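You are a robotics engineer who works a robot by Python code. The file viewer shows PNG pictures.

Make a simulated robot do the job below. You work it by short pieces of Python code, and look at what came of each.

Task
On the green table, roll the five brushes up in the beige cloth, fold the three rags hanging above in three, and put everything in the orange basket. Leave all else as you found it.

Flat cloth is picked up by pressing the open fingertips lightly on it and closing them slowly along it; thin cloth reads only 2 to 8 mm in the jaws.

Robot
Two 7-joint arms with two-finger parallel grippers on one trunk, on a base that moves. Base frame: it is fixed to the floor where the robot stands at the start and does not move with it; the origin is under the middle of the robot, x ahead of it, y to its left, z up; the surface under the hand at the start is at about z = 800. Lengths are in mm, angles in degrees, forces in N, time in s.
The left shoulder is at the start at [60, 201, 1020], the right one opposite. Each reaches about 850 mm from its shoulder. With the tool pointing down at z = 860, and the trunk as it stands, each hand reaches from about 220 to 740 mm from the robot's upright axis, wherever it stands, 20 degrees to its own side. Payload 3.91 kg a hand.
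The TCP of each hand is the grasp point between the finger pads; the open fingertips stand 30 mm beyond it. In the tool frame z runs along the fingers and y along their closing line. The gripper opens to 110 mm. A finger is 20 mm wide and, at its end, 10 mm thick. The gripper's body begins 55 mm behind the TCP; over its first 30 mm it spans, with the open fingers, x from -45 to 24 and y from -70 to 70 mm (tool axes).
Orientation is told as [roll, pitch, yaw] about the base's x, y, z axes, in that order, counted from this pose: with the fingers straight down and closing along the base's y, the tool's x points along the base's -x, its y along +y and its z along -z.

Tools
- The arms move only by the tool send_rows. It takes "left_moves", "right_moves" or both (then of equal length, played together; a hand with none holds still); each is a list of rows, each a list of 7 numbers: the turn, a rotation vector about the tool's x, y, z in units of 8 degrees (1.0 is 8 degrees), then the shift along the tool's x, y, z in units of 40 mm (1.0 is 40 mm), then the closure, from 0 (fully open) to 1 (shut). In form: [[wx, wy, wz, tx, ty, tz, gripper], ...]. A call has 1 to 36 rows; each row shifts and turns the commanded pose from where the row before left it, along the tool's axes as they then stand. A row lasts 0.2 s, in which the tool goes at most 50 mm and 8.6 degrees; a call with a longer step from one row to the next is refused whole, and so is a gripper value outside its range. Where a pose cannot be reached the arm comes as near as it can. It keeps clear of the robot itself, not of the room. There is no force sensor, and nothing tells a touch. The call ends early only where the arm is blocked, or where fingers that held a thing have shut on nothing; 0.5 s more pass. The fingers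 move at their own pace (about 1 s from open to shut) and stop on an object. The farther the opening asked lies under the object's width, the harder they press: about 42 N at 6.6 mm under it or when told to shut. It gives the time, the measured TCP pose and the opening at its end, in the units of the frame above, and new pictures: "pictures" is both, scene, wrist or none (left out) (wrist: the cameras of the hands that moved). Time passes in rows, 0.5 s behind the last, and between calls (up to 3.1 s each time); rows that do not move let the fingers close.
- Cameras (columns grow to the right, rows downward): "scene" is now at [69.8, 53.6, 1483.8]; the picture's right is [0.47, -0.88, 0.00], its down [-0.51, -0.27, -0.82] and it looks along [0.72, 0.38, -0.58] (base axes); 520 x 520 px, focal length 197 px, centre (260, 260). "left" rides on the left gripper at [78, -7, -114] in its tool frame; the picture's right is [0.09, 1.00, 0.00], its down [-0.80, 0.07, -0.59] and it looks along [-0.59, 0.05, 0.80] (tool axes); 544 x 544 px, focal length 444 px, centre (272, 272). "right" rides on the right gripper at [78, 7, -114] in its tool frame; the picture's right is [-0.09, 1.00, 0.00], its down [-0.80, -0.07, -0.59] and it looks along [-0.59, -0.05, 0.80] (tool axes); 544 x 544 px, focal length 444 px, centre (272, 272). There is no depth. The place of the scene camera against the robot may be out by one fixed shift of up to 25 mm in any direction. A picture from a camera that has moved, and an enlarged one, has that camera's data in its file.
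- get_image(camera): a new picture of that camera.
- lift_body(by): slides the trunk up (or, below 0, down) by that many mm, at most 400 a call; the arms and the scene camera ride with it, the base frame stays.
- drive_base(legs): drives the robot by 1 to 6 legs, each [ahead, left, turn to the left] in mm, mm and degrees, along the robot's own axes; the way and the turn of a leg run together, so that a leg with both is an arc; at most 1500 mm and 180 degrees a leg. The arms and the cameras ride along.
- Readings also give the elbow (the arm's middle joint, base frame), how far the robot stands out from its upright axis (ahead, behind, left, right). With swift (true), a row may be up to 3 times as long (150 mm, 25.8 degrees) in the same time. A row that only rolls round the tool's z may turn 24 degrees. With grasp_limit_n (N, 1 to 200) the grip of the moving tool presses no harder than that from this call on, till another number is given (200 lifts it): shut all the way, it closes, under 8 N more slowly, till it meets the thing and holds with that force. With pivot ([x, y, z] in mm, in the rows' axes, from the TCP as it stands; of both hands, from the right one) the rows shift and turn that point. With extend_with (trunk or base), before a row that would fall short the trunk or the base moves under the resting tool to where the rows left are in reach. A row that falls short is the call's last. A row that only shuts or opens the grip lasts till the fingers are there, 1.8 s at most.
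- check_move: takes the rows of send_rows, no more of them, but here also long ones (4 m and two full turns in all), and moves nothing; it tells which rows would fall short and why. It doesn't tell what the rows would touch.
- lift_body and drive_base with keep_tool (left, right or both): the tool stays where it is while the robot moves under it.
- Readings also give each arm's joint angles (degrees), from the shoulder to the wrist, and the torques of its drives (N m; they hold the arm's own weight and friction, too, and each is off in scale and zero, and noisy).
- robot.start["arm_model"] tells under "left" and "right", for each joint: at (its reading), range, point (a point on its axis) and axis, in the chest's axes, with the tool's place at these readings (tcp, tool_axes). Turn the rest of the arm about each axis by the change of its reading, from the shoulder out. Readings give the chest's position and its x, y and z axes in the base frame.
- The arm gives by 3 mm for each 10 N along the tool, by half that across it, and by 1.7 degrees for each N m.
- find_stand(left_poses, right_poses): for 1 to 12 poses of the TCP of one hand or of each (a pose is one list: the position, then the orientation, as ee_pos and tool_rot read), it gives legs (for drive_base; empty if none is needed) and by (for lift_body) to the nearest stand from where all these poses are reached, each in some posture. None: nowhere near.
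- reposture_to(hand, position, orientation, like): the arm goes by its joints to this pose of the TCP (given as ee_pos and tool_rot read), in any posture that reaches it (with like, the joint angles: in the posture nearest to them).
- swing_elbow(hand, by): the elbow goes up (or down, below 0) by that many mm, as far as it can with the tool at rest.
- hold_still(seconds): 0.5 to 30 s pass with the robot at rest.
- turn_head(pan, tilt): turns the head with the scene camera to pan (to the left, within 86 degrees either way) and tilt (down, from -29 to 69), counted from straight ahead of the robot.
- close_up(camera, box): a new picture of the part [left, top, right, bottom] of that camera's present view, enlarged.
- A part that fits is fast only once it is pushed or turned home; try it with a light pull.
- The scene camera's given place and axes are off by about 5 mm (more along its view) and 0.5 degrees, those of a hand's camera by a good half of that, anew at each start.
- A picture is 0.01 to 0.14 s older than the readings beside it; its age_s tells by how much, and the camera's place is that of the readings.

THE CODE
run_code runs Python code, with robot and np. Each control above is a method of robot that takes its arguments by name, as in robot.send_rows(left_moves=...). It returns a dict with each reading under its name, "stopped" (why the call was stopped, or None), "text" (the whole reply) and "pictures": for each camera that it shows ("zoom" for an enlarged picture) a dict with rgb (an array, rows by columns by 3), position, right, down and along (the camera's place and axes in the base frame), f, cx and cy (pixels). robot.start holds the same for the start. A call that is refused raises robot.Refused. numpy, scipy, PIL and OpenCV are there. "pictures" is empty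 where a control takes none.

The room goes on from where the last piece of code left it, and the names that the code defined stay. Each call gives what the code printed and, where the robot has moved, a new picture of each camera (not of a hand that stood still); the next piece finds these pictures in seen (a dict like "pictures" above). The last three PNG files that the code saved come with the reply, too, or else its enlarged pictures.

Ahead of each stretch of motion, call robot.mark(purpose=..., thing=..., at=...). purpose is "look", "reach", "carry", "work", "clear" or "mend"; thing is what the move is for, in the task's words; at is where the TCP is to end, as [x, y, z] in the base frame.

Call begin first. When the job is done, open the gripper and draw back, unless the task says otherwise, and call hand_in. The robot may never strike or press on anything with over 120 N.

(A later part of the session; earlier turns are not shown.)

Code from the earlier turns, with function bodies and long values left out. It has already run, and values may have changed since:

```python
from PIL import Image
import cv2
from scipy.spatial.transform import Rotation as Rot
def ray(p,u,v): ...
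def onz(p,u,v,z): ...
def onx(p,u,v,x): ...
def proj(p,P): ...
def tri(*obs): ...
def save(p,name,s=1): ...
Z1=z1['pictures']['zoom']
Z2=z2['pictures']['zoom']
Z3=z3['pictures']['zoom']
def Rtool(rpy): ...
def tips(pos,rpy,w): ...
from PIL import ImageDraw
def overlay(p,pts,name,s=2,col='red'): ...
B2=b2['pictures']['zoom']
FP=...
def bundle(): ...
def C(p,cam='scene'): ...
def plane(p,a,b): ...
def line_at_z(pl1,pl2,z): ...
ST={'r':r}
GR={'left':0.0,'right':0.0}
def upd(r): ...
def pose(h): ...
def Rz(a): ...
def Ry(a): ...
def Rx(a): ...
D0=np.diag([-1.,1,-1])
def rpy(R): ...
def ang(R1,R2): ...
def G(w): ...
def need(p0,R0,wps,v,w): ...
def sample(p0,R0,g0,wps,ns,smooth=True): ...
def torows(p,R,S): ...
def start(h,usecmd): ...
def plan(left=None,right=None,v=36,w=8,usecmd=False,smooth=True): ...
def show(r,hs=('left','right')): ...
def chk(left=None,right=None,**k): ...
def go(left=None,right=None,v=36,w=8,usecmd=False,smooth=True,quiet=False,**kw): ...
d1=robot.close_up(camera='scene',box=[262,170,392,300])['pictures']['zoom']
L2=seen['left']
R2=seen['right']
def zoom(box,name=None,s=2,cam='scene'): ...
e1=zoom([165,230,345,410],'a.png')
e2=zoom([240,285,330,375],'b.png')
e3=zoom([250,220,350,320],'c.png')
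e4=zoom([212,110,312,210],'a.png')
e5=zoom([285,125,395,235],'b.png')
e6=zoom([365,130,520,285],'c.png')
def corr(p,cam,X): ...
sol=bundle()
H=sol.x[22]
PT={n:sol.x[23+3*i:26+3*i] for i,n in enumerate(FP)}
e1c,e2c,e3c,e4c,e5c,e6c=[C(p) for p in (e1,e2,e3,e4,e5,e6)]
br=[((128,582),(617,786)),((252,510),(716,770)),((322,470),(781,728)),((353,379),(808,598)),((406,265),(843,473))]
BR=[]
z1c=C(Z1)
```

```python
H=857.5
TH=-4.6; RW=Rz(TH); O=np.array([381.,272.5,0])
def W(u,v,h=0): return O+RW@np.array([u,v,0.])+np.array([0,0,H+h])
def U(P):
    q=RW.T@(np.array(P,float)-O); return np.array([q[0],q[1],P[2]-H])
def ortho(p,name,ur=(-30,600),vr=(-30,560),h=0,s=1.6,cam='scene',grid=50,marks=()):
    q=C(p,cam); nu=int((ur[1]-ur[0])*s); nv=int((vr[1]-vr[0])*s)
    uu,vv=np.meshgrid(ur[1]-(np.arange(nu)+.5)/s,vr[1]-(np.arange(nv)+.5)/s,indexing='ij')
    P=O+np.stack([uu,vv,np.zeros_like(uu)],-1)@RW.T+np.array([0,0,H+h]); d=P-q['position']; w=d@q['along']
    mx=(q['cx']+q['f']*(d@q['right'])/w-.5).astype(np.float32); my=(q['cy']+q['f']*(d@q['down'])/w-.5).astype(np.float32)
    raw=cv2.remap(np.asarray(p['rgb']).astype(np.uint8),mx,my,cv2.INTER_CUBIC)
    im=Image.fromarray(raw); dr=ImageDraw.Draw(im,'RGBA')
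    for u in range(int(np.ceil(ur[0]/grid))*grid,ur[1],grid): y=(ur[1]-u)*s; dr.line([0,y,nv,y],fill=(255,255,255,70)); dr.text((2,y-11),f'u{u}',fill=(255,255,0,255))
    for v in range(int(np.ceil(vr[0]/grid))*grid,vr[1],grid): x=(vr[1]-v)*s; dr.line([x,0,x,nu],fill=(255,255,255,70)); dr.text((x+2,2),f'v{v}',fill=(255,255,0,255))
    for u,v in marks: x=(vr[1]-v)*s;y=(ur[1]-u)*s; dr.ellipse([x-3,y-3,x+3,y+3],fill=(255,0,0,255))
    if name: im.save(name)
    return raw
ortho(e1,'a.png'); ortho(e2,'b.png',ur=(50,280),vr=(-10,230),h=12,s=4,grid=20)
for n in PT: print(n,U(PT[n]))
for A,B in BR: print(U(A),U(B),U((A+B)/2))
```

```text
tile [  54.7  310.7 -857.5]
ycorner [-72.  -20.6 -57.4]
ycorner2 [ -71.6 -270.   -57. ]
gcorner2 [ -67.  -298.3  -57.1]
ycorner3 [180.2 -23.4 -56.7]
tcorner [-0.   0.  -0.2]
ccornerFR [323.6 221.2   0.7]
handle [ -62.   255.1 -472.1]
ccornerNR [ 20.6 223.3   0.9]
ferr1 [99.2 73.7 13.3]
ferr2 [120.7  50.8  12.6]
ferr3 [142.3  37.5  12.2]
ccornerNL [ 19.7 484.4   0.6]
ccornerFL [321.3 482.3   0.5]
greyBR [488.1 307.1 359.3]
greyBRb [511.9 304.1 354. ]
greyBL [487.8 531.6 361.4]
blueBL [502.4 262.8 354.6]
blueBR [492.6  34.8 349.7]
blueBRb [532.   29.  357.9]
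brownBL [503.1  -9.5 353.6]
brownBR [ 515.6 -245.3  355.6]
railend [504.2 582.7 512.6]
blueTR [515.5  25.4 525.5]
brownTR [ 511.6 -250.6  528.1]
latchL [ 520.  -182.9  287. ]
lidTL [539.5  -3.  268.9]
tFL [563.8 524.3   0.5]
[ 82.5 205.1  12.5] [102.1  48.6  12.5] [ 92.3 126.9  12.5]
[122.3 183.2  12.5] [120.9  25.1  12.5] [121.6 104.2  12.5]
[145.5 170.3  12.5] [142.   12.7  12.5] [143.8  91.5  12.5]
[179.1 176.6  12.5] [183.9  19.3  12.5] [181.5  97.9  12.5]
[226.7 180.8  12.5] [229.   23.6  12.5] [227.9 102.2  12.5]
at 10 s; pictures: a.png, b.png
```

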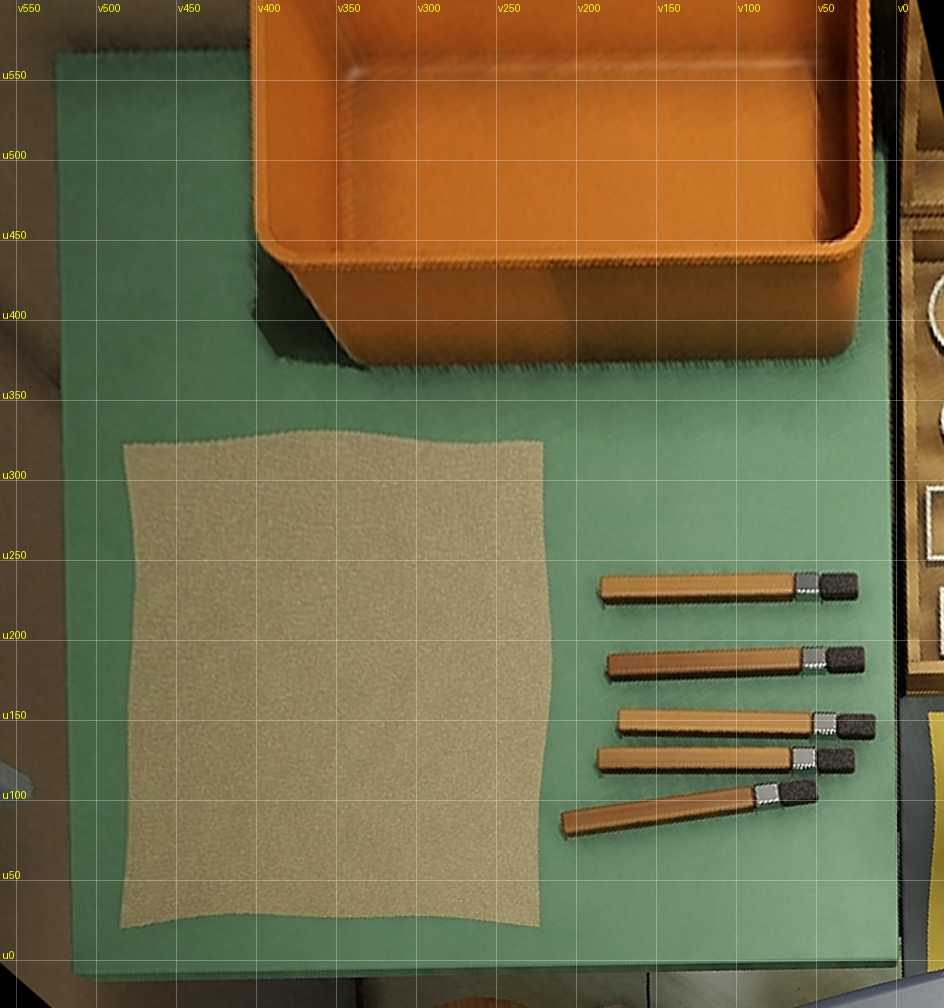

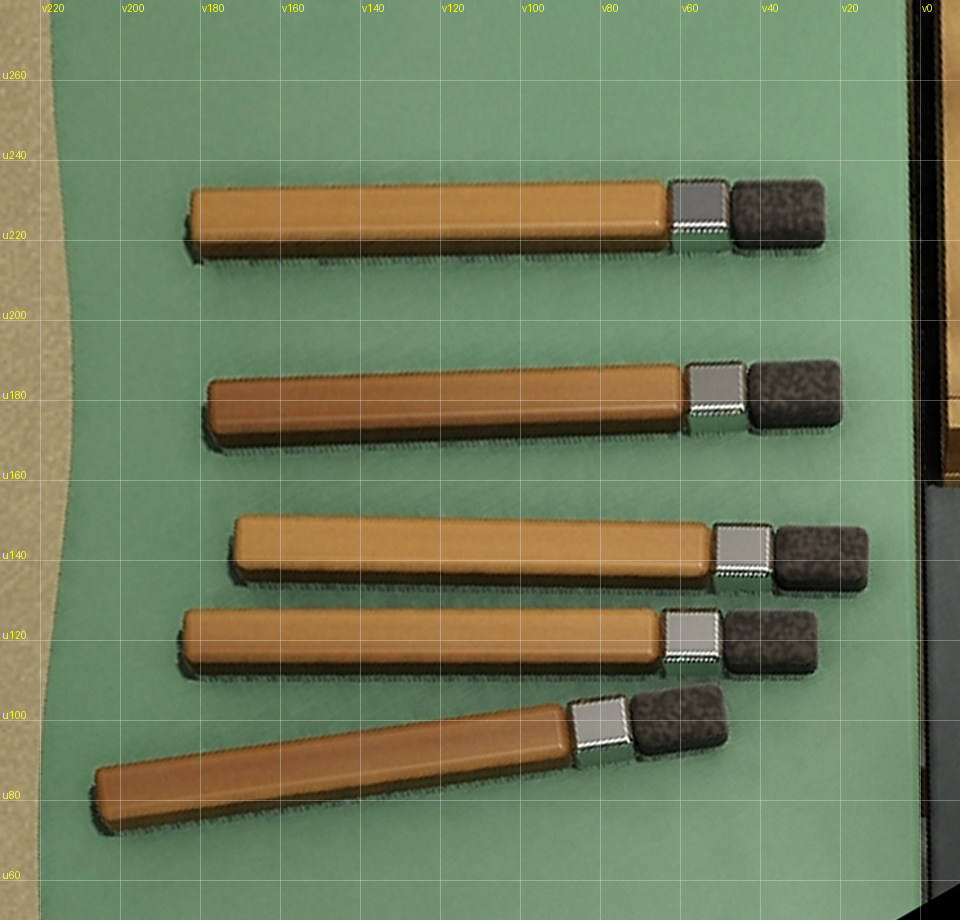

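```python
def TL_(tilt=0,yaw=0): return Rz(TH+yaw)@Ry(tilt)@Rz(-90)@D0   # tilt>0: wrist leans to the far side
def TR_(tilt=0,yaw=0): return Rz(TH+yaw)@Ry(tilt)@Rz(90)@D0
Lw=[(W(112,190,150),TL_(),G(85)),(W(119,108,70),TL_(),G(77))]
chk(Lw)
robot.mark(purpose="reach",thing="brushes",at=W(119,108,33).tolist())
r=go(Lw,pictures='wrist')
p=r['pictures']['left']; ortho(p,'a.png',ur=(40,220),vr=(40,200),h=12,s=4,cam='left',grid=20)
```

```text
every row is in reach
left err [-1.  -1.2  0.7] ang 0.1
t 13.3 stopped None
left [507.3, 369.4, 928.2] [-0.1, 0.0, -94.7] w 77.0 q [-21.4, 44.6, 8.5, 117.6, -42.7, 36.0, -38.4] tq [-4.27, -11.65, 1.99, -2.63, 0.0, -0.12, 0.03] elb [405.0, 523.0, 1386.0]
at 13 s; pictures: scene, left, a.png
```

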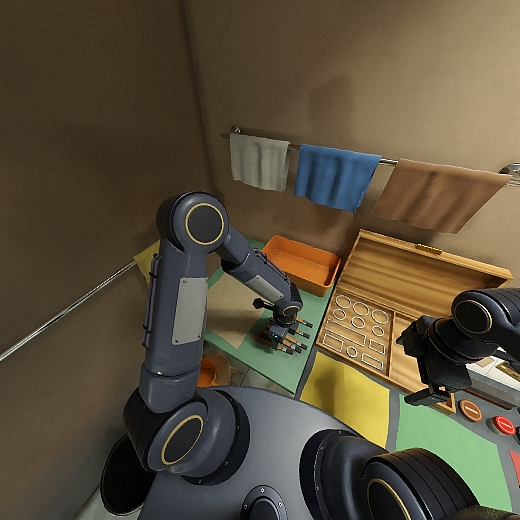

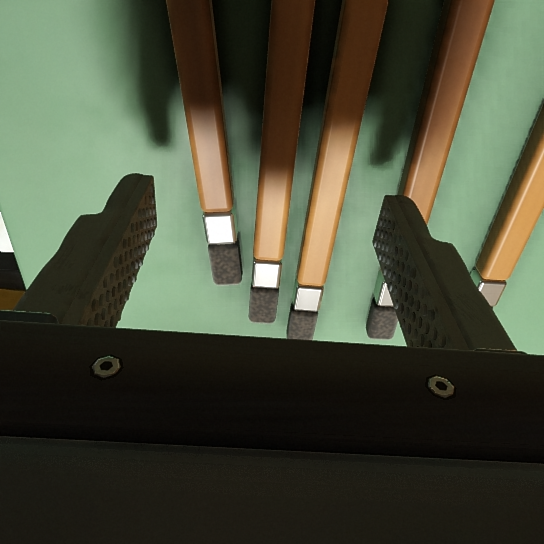

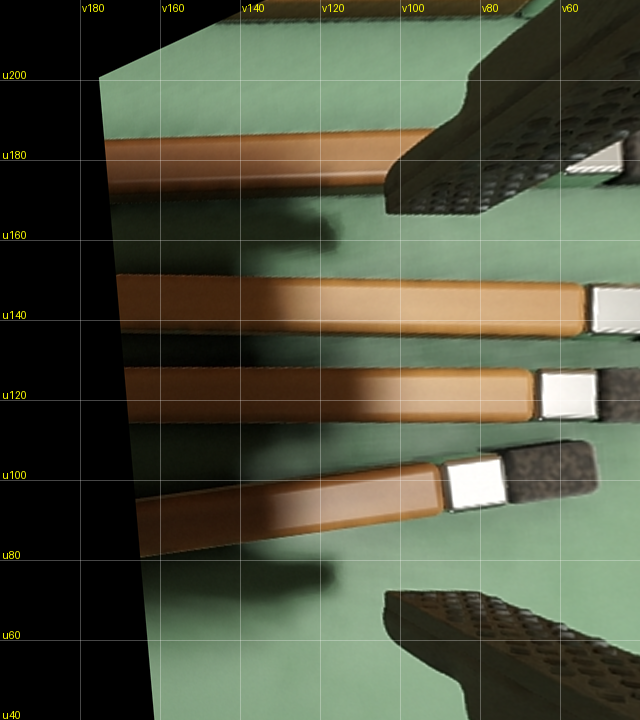

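```python
P=W(119.5,108,33)
r=go([(P,TL_(),G(77),2),(P,TL_(),G(77),1),(P,TL_(),G(45),4),(P,TL_(),1,1),(P,TL_(),1,2)],grasp_limit_n=18,smooth=False)
```

```text
left err [-0.2  0.8  0.3] ang 0.1
t 21.7 stopped None
left [508.6, 371.4, 890.8] [0.0, 0.1, -94.7] w 43.0 q [-22.5, 50.5, 4.3, 117.2, -47.0, 30.0, -35.1] tq [-4.07, -11.54, 1.72, -2.29, 0.05, 0.01, 0.01] elb [428.0, 506.0, 1367.0]
at 22 s; pictures: scene, left
```

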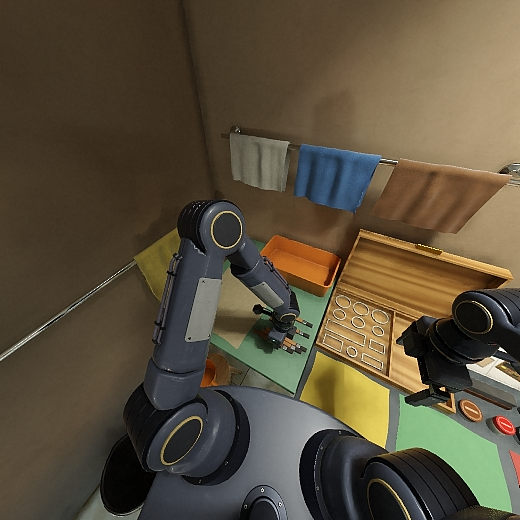

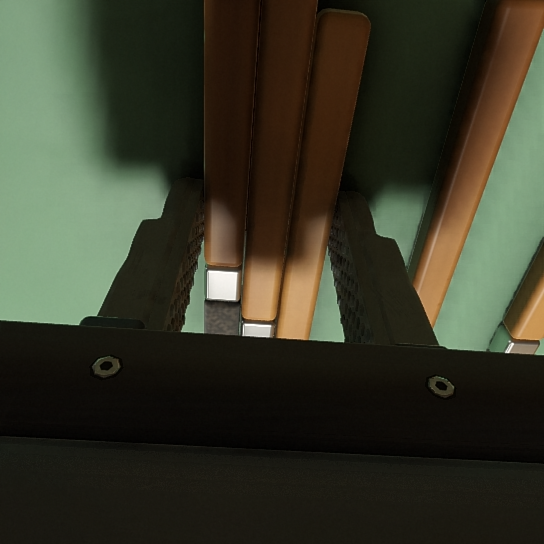

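```python
robot.mark(purpose="carry",thing="brushes",at=W(134,350,36).tolist())
r=go([(W(120,120,65),TL_(),1,2),(W(127,230,85),TL_(),1,3),(W(134,340,62),TL_(),1,4),(W(134,350,36),TL_(),1,3)])
f1=zoom([195,270,295,370],'a.png',1.5)
```

```text
left err [-1.4 -0.1 -0.6] ang 0.2
t 24.7 stopped None
left [541.2, 610.5, 892.9] [-0.1, 0.1, -94.7] w 42.8 q [14.8, 40.0, 5.4, 109.4, -43.6, 34.9, -78.8] tq [-4.37, -13.63, 2.17, -2.77, -0.06, -0.1, 0.03] elb [368.0, 658.0, 1355.0]
at 25 s; pictures: scene, left, a.png
```

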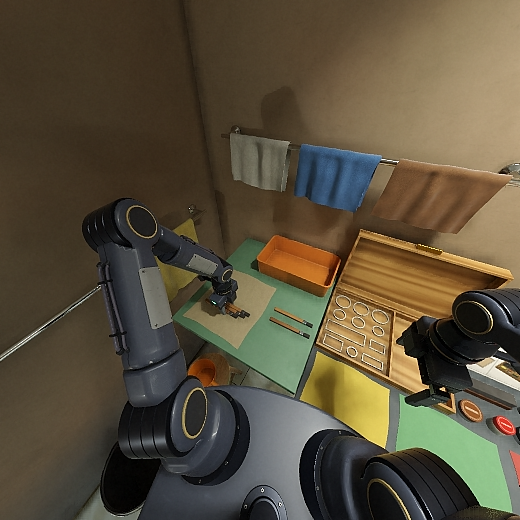

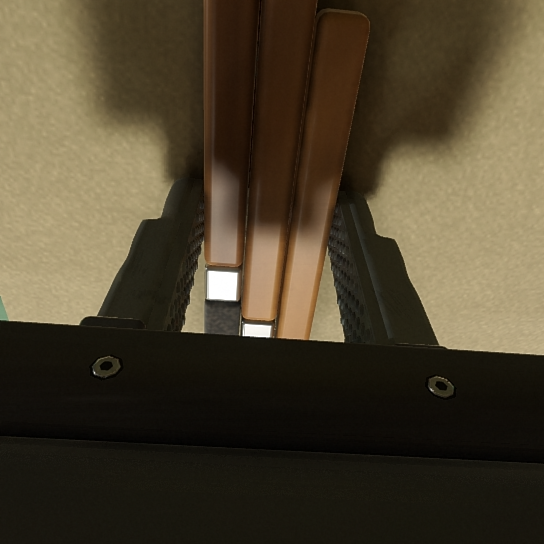

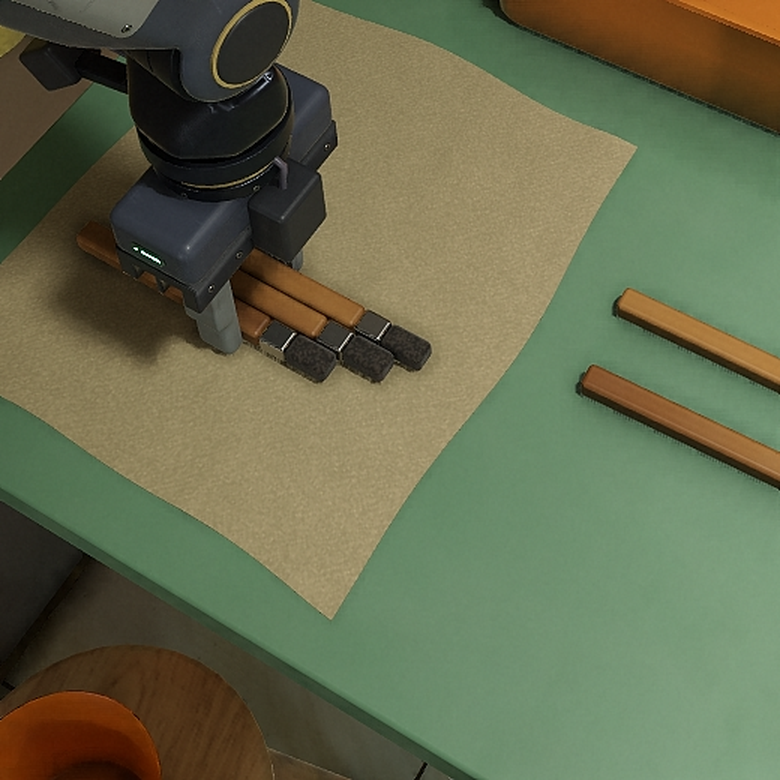

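```python
p0,R0_=pose('left')
robot.mark(purpose="reach",thing="brushes",at=W(204.7,100,33).tolist())
P=W(204.7,100,33)
r=go([(p0,TL_(),G(58),1),(W(136,345,65),TL_(),G(62),2),(W(170,225,90),TL_(),G(80),3),(W(203,108,65),TL_(),G(80),4),(P,TL_(),G(80),3),(P,TL_(),1,1)],grasp_limit_n=18,pictures='wrist')
```

```text
Traceback (most recent call last):
  File "code21", line 5, in <module>
    r=go([(p0,TL_(),G(58),1),(W(136,345,65),TL_(),G(62),2),(W(170,225,90),TL_(),G(80),3),(W(203,108,65),TL_(),G(80),4),(P,TL_(),G(80),3),(P,TL_(),1,1)],grasp_limit_n=18,pictures='wrist')
  File "code10", line 54, in go
    r=upd(robot.send_rows(**{k:x[i:i+36] for k,x in rows.items()},**kw))
          ~~~~~~~~~~~~~~~^^^^^^^^^^^^^^^^^^^^^^^^^^^^^^^^^^^^^^^^^^^^^^
Refused: row 5 steps farther than a row can; nothing moved
at 25 s; pictures: scene
```

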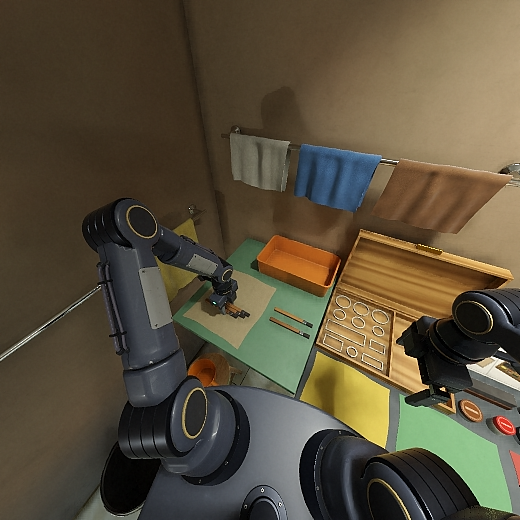

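```python
def plan(left=None,right=None,v=36,w=8,usecmd=False,smooth=True):
    Wp={h:x for h,x in (('left',left),('right',right)) if x}
    N={h:need(*start(h,usecmd),Wp[h],v,w) for h in Wp}
    sync=len(Wp)==2 and len(left)==len(right)
    for it in range(200):
        if sync:
            n=[max(a,b) for a,b in zip(N['left'],N['right'])]; N={h:list(n) for h in Wp}
        S={h:sample(*start(h,usecmd),GR[h],Wp[h],N[h],smooth) for h in Wp}; ok=True
        for h in S:
            a=np.array(torows(*start(h,usecmd),S[h])); bad=np.where((np.linalg.norm(a[:,:3],axis=1)*8>8.5)|(np.linalg.norm(a[:,3:6],axis=1)*40>49))[0]
            if len(bad): ok=False; N[h][int(np.searchsorted(np.cumsum(N[h]),bad[0]+1))]+=1
        if ok: break
    m=max(len(s) for s in S.values())
    for h in S: S[h]+= [S[h][-1]]*(m-len(S[h]))
    return S,{h+'_moves':torows(*start(h,usecmd),S[h]) for h in S}
r=go([(p0,TL_(),G(58),1),(W(136,345,65),TL_(),G(62),2),(W(170,225,90),TL_(),G(80),3),(W(203,108,65),TL_(),G(80),4),(P,TL_(),G(80),3),(P,TL_(),1,1)],grasp_limit_n=18,pictures='wrist')
f1=zoom([195,270,295,370]); ortho(f1,'a.png',ur=(0,340),vr=(200,500),h=13,s=3,grid=20)
```

```text
left err [ 2.  -0.4  1.8] ang 0.5
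t 35.3 stopped None
left [595.1, 355.4, 892.3] [-0.1, -0.1, -94.1] w 28.3 q [-18.5, 57.2, 8.5, 98.2, -40.7, 41.0, -46.2] tq [-4.55, -13.39, 2.34, -2.83, 0.14, 0.23, -0.06] elb [457.0, 509.0, 1333.0]
at 35 s; pictures: scene, left, a.png
```

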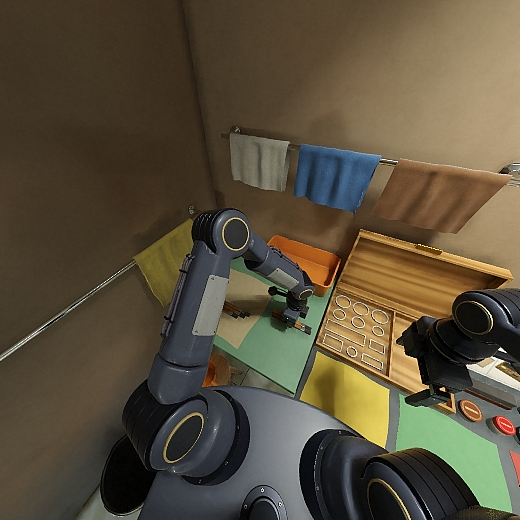

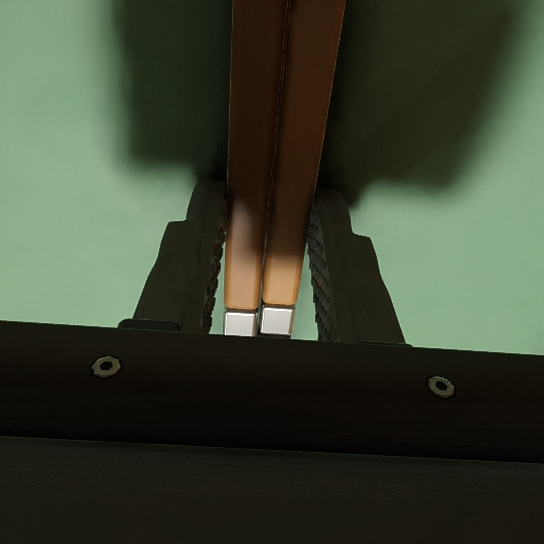

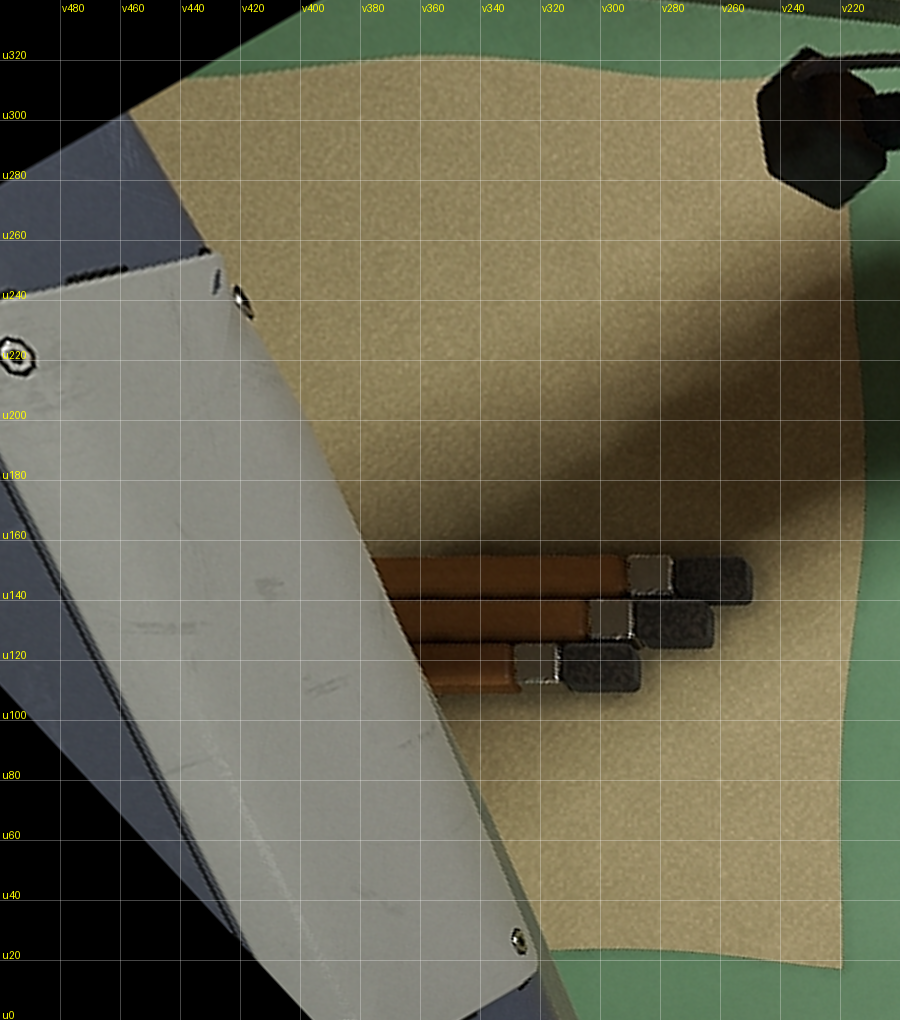

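```python
robot.mark(purpose="carry",thing="brushes",at=W(134,348,49).tolist())
r=go([(W(202,112,68),TL_(),1,2),(W(165,240,95),TL_(),1,4),(W(135,342,72),TL_(),1,4),(W(134,348,49),TL_(),1,3)])
f1=zoom([195,270,295,370],'a.png',1.5)
```

```text
left err [ 0.3  0.5 -1.4] ang 0.3
t 38.7 stopped None
left [542.8, 609.1, 905.1] [0.3, 0.1, -94.6] w 28.3 q [14.4, 38.2, 5.9, 109.6, -42.3, 36.1, -79.6] tq [-4.57, -13.18, 2.24, -3.15, -0.05, -0.04, 0.05] elb [361.0, 656.0, 1362.0]
at 39 s; pictures: scene, left, a.png
```

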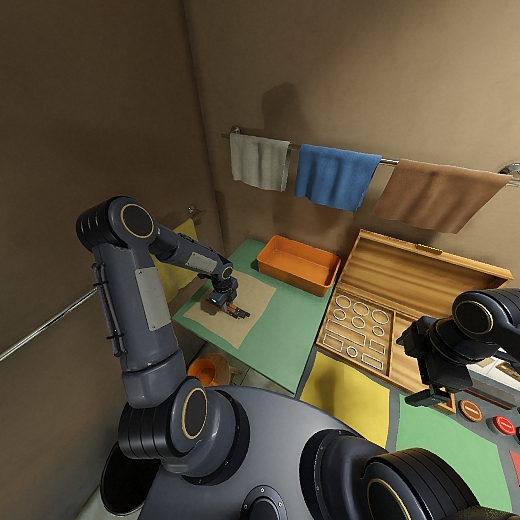

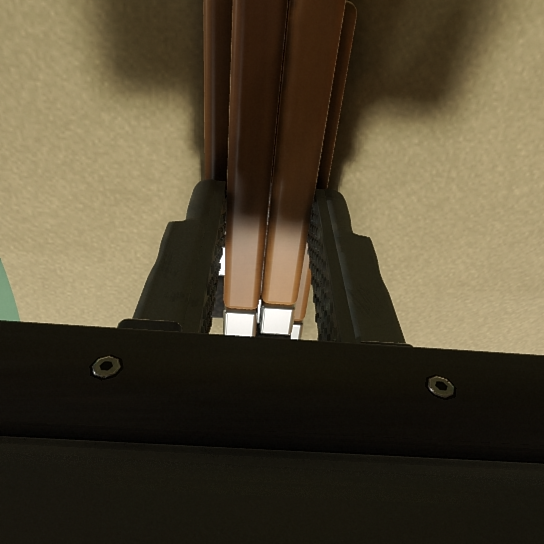

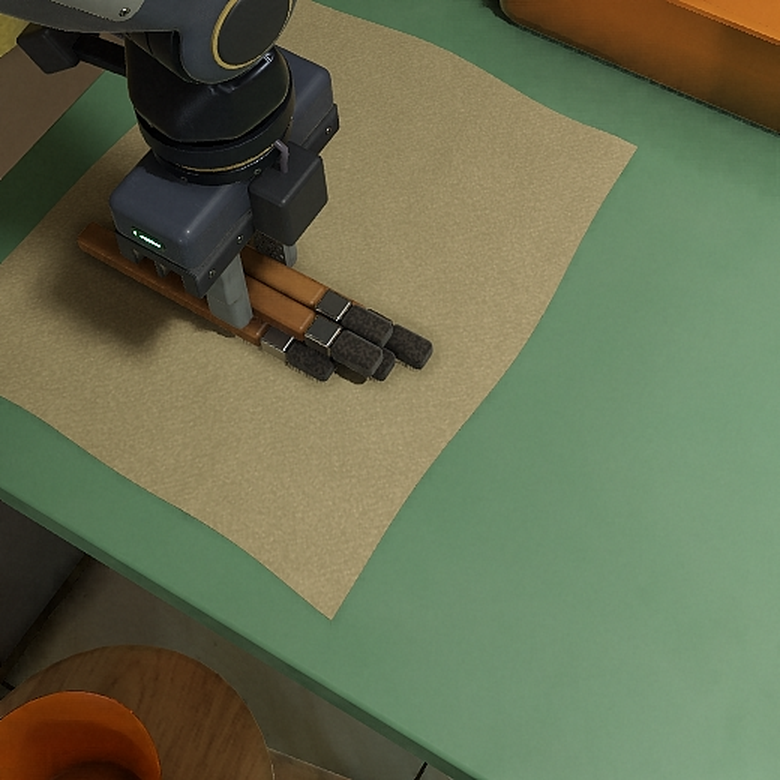

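```python
p0,_=pose('left'); q0,Q0=pose('right')
Lw=[(p0,TL_(),G(42),1),(W(130,352,85),TL_(),G(42),3),(W(70,415,80),TL_(),G(36),5),(W(50,426,45),TL_(),G(36),6)]
Rw=[(q0,Q0,0,1),(W(85,-90,240),TR_(0,8),G(90),3),(W(58,130,150),TR_(0,2),G(50),5),(W(50,276,45),TR_(),G(36),6)]
chk(Lw,Rw)
```

```text
every row is in reach
at 41 s; pictures: scene
```

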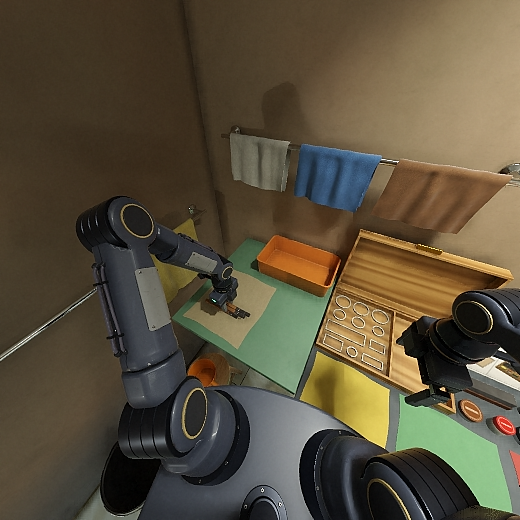

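```python
robot.mark(purpose="reach",thing="beige cloth",at=W(50,426,30).tolist())
r=go(Lw,Rw)
f1=zoom([170,260,300,390],'a.png',1.5)
```

```text
left err [ 0.8  0.3 -0.5] ang 0.3
right err [-0.4  0.3  0.3] ang 0.4
t 45.5 stopped None
left [465.8, 693.4, 902.0] [-0.1, -0.3, -94.7] w 36.3 q [30.3, 30.6, 4.8, 115.2, -41.0, 31.8, -96.8] tq [-3.47, -12.41, 1.71, -2.66, -0.03, -0.04, 0.02] elb [301.0, 687.0, 1374.0]
right [452.6, 543.9, 902.8] [0.0, 0.4, 85.5] w 35.2 q [-51.0, 70.9, 5.7, 80.6, -23.6, 47.9, -2.4] tq [-3.89, -17.77, 1.83, -4.98, 0.03, 0.02, -0.01] elb [423.0, 314.0, 1319.0]
at 45 s; pictures: scene, right, left, a.png
```

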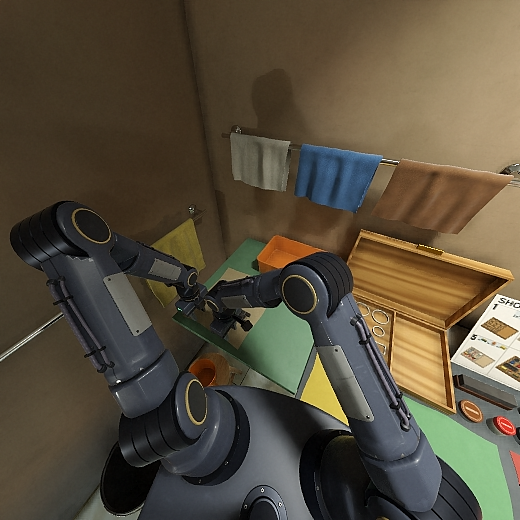

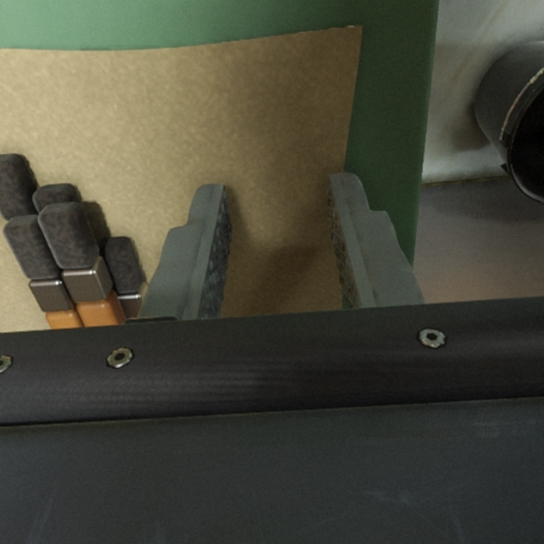

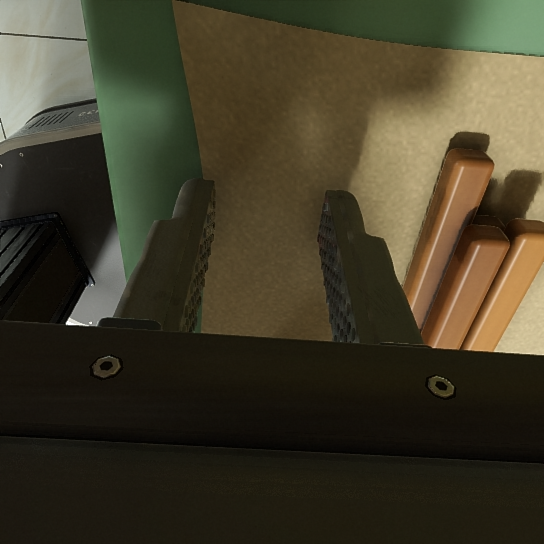

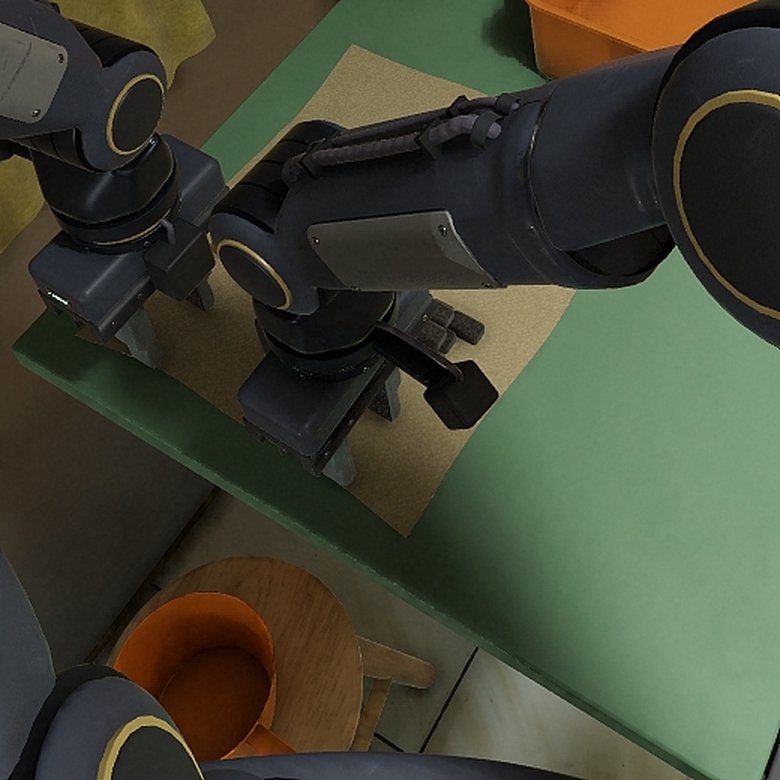

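```python
def both(f): return f(TL_,0),f(TR_,1)
vs=(426,276)
Lw,Rw=both(lambda T,i:[(W(51,vs[i],32),T(),G(36),2),(W(51,vs[i],28.5),T(),G(36),2),(W(51,vs[i],28.5),T(),G(26),1),(W(51,vs[i],28.5),T(),G(16),1),(W(51,vs[i],28.5),T(),1,1)])
r=go(Lw,Rw,grasp_limit_n=20,smooth=False)
f1=zoom([170,260,300,390],'a.png',1.5)
```

```text
left err [0.4 0.1 5.1] ang 0.2
right err [-0.6  0.7  5. ] ang 0.2
t 48.7 stopped None
left [466.4, 693.1, 891.1] [-0.1, 0.1, -94.7] w 2.1 q [29.6, 32.6, 3.4, 114.9, -42.7, 30.1, -95.2] tq [-2.8, -8.08, 1.13, -0.99, 0.0, -0.38, -0.02] elb [310.0, 689.0, 1367.0]
right [453.4, 544.2, 891.0] [0.1, -0.2, 85.4] w 5.3 q [-50.6, 72.4, 5.4, 80.4, -23.9, 46.1, -2.3] tq [-2.29, -11.56, -0.07, -2.46, -0.21, -0.1, -0.01] elb [426.0, 318.0, 1312.0]
at 49 s; pictures: scene, right, left, a.png
```

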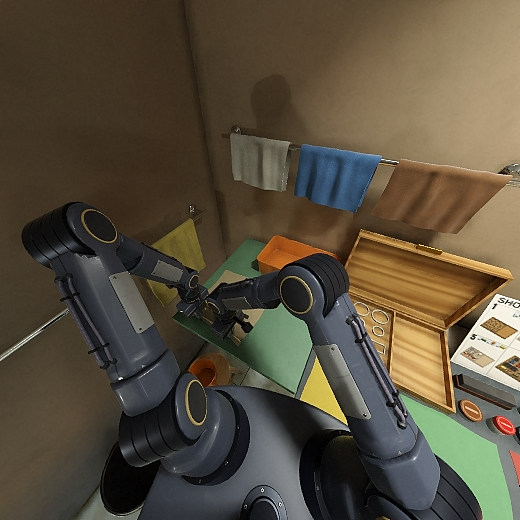

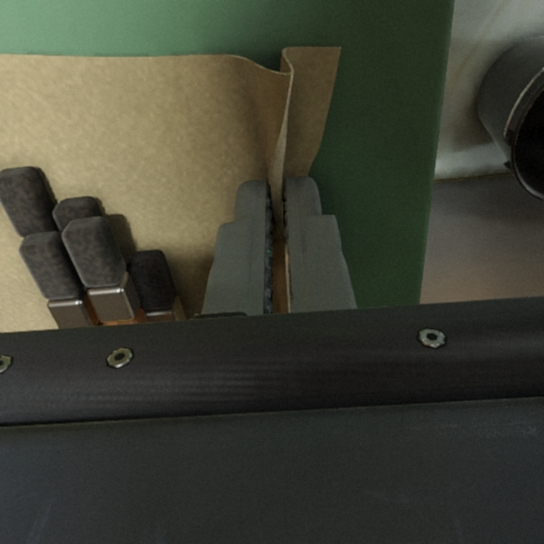

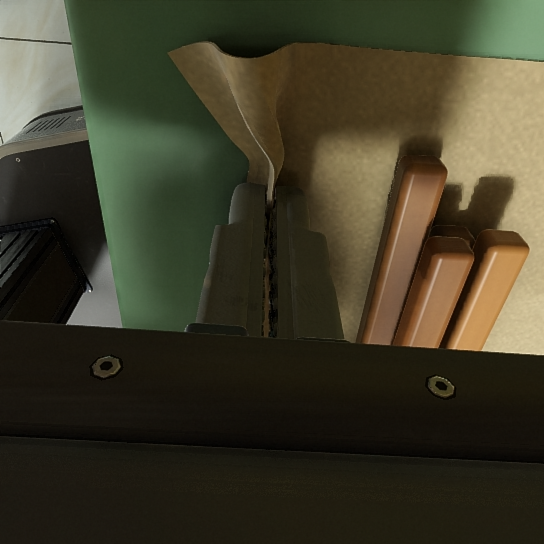

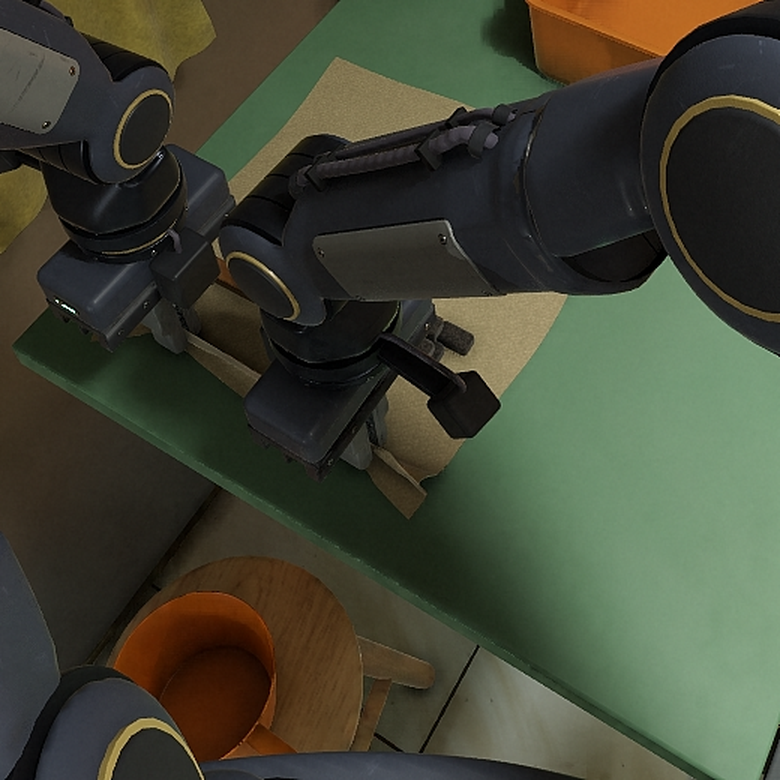

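```python
def tipw(T,u,v,h,tilt=0,g=1,n=None,yaw=0):
    R=T(tilt,yaw); return (W(u,v,h)-30*R[:,2],R,g,n)
def tipof(hd):
    p,R=pose(hd); return U(p+30*R[:,2])
path=[(53,14,0,2),(68,34,5,2),(100,51,14,3),(136,66,24,3)]
Lw,Rw=both(lambda T,i:[tipw(T,u,vs[i],h,t,1,n) for u,h,t,n in path])
robot.mark(purpose="work",thing="beige cloth",at=tipw(TL_,192,426,8,35)[0].tolist())
r=go(Lw,Rw,usecmd=True)
f1=zoom([170,250,300,380],'a.png',1.5)
```

```text
left err [ 0.1 -0.8  0.5] ang 0.1
right err [-0.1 -1.4 -0.3] ang 0.6
t 51.2 stopped None
left [563.0, 684.4, 951.4] [-23.9, -0.1, -94.6] w 2.1 q [15.5, 46.3, 6.4, 80.8, -34.0, 76.9, -96.2] tq [-4.34, -15.69, 1.23, -5.22, -0.42, 0.5, -0.06] elb [393.0, 663.0, 1327.0]
right [550.8, 534.3, 950.6] [24.1, -0.5, 85.1] w 1.8 q [-30.0, 75.9, 17.0, 56.2, -12.3, 75.3, -26.6] tq [-4.99, -19.36, 3.02, -4.88, 0.3, 0.76, -0.08] elb [518.0, 261.0, 1264.0]
at 51 s; pictures: scene, right, left, a.png
```

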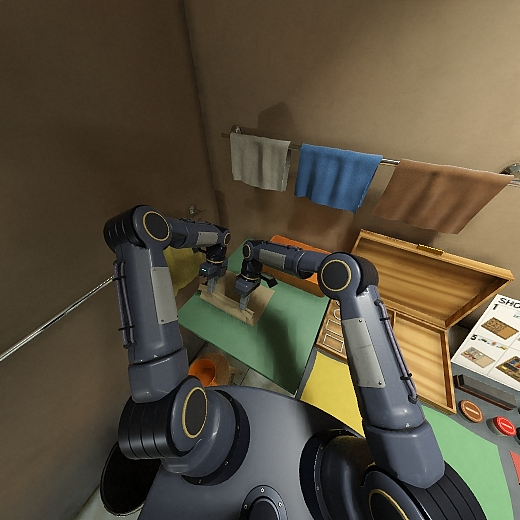

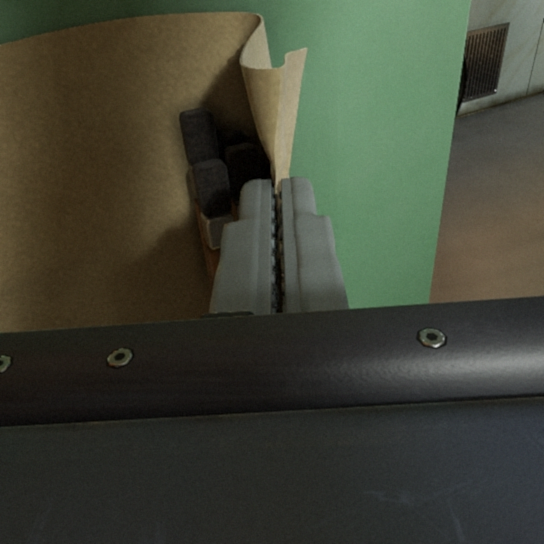

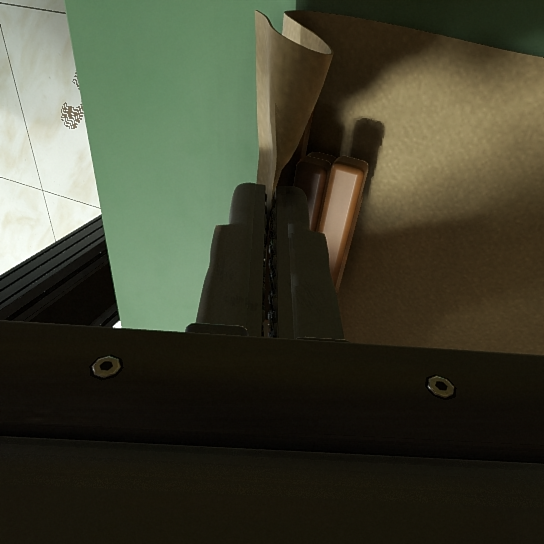

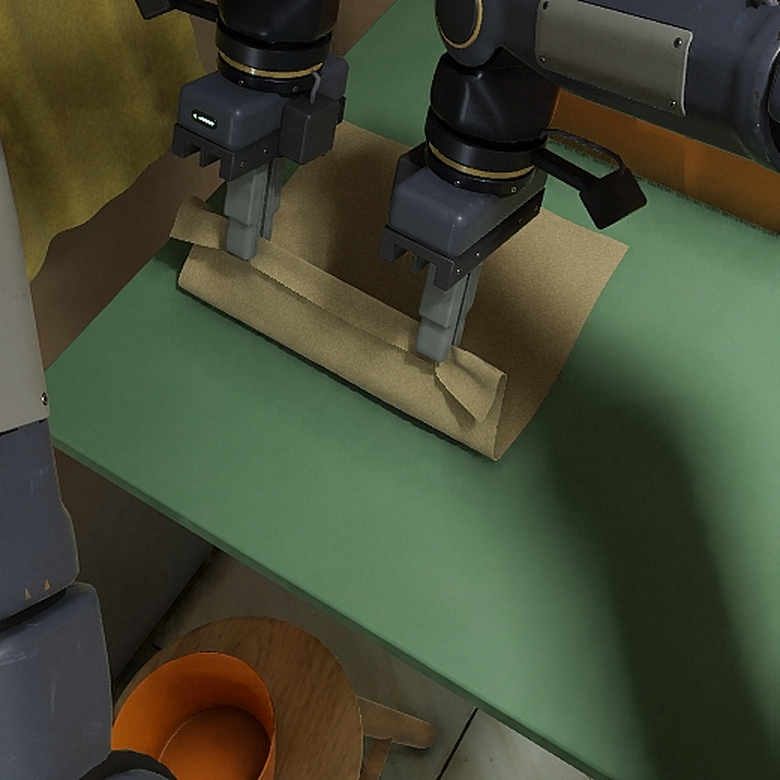

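```python
def onv(p,cam,x,y,v):
    o,d=ray(C(p,cam),x,y); n=RW[:,1]; t=(v-(o-O)@n)/(d@n); return U(o+t*d)
def onh(p,cam,x,y,h): return U(onz(C(p,cam),x,y,H+h))
def onu(p,cam,x,y,u):
    o,d=ray(C(p,cam),x,y); n=RW[:,0]; t=(u-(o-O)@n)/(d@n); return U(o+t*d)
zr=zoom([150,0,350,270],'a.png',1.5,cam='right'); zl=zoom([220,0,420,300],'b.png',1.5,cam='left')
pr,pl=seen['right'],seen['left']
print('B3',onh(pr,'right',195,112,10),'T2',onv(pr,'right',207,163,270),'B2',onv(pr,'right',243,146,263))
print('T2 L',onv(pl,'left',348,163,428),'T1',onv(pl,'left',315,160,428))
print('rear fold',onh(f1,'scene',497/1.5,460/1.5,3),onh(f1,'scene',180/1.5,290/1.5,3),'far corner',onh(f1,'scene',629/1.5,247/1.5,1))
```

```text
B3 [146.5 254.1  10. ] T2 [149.5 270.   26.8] B2 [136.3 263.   36.3]
T2 L [149.7 428.   11.1] T1 [136.4 428.   16.7]
rear fold [118.6 220.6   3. ] [115.  479.3   3. ] far corner [307.8 223.3   1. ]
at 51 s; pictures: a.png, b.png
```

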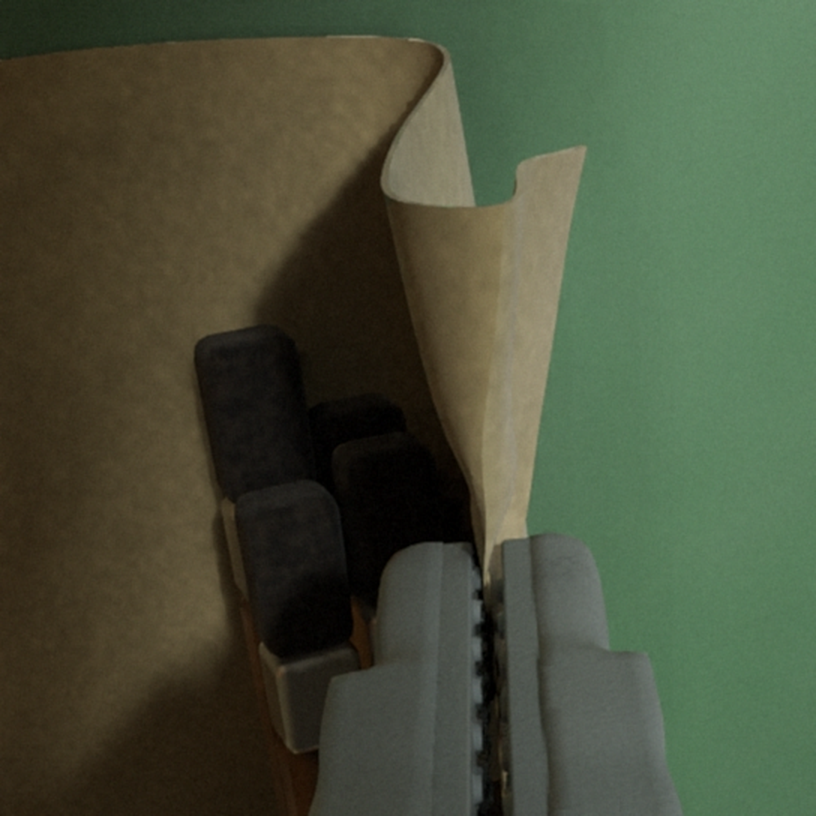

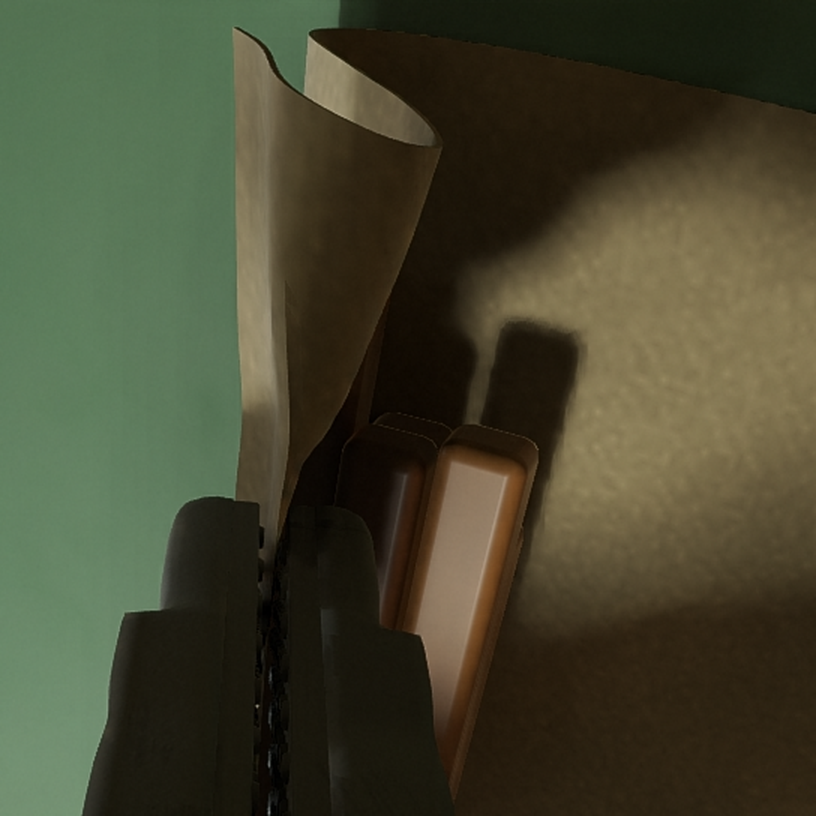

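```python
_go=go;_chk=chk
def go(left=None,right=None,**k):
    k.setdefault('usecmd',True); return _go(left,right,**k)
def chk(left=None,right=None,**k):
    k.setdefault('usecmd',True); return _chk(left,right,**k)
path=[(152,80,23,2),(170,88,22,2),(195,68,22,3),(204,42,22,2)]
Lw,Rw=both(lambda T,i:[tipw(T,u,vs[i],h,t,1,n) for u,h,t,n in path])
c=chk(Lw,Rw)
if 'every row' in c['text']:
    r=go(Lw,Rw)
    f1=zoom([180,250,300,370],'a.png',1.5)
    zr=zoom([150,0,420,270],'b.png',1.5,cam='right'); zl=zoom([130,0,400,270],'c.png',1.5,cam='left')
```

```text
every row is in reach
left err [-0.2 -0.6  0.2] ang 0.1
right err [ 0.1 -0.9 -0.6] ang 0.5
t 53.6 stopped None
left [629.5, 679.3, 927.5] [-22.0, 0.0, -94.5] w 2.1 q [13.0, 57.0, 6.8, 64.7, -33.5, 80.4, -97.2] tq [-5.73, -18.05, 1.45, -4.92, -0.38, 0.26, 0.05] elb [437.0, 653.0, 1282.0]
right [617.8, 529.4, 926.7] [21.6, -0.3, 85.2] w 1.8 q [-28.0, 83.7, 14.8, 40.1, -14.6, 82.0, -32.9] tq [-5.22, -21.27, 1.82, -5.1, 0.09, 0.57, -0.06] elb [529.0, 273.0, 1219.0]
at 54 s; pictures: scene, right, left, a.png, b.png, c.png
```

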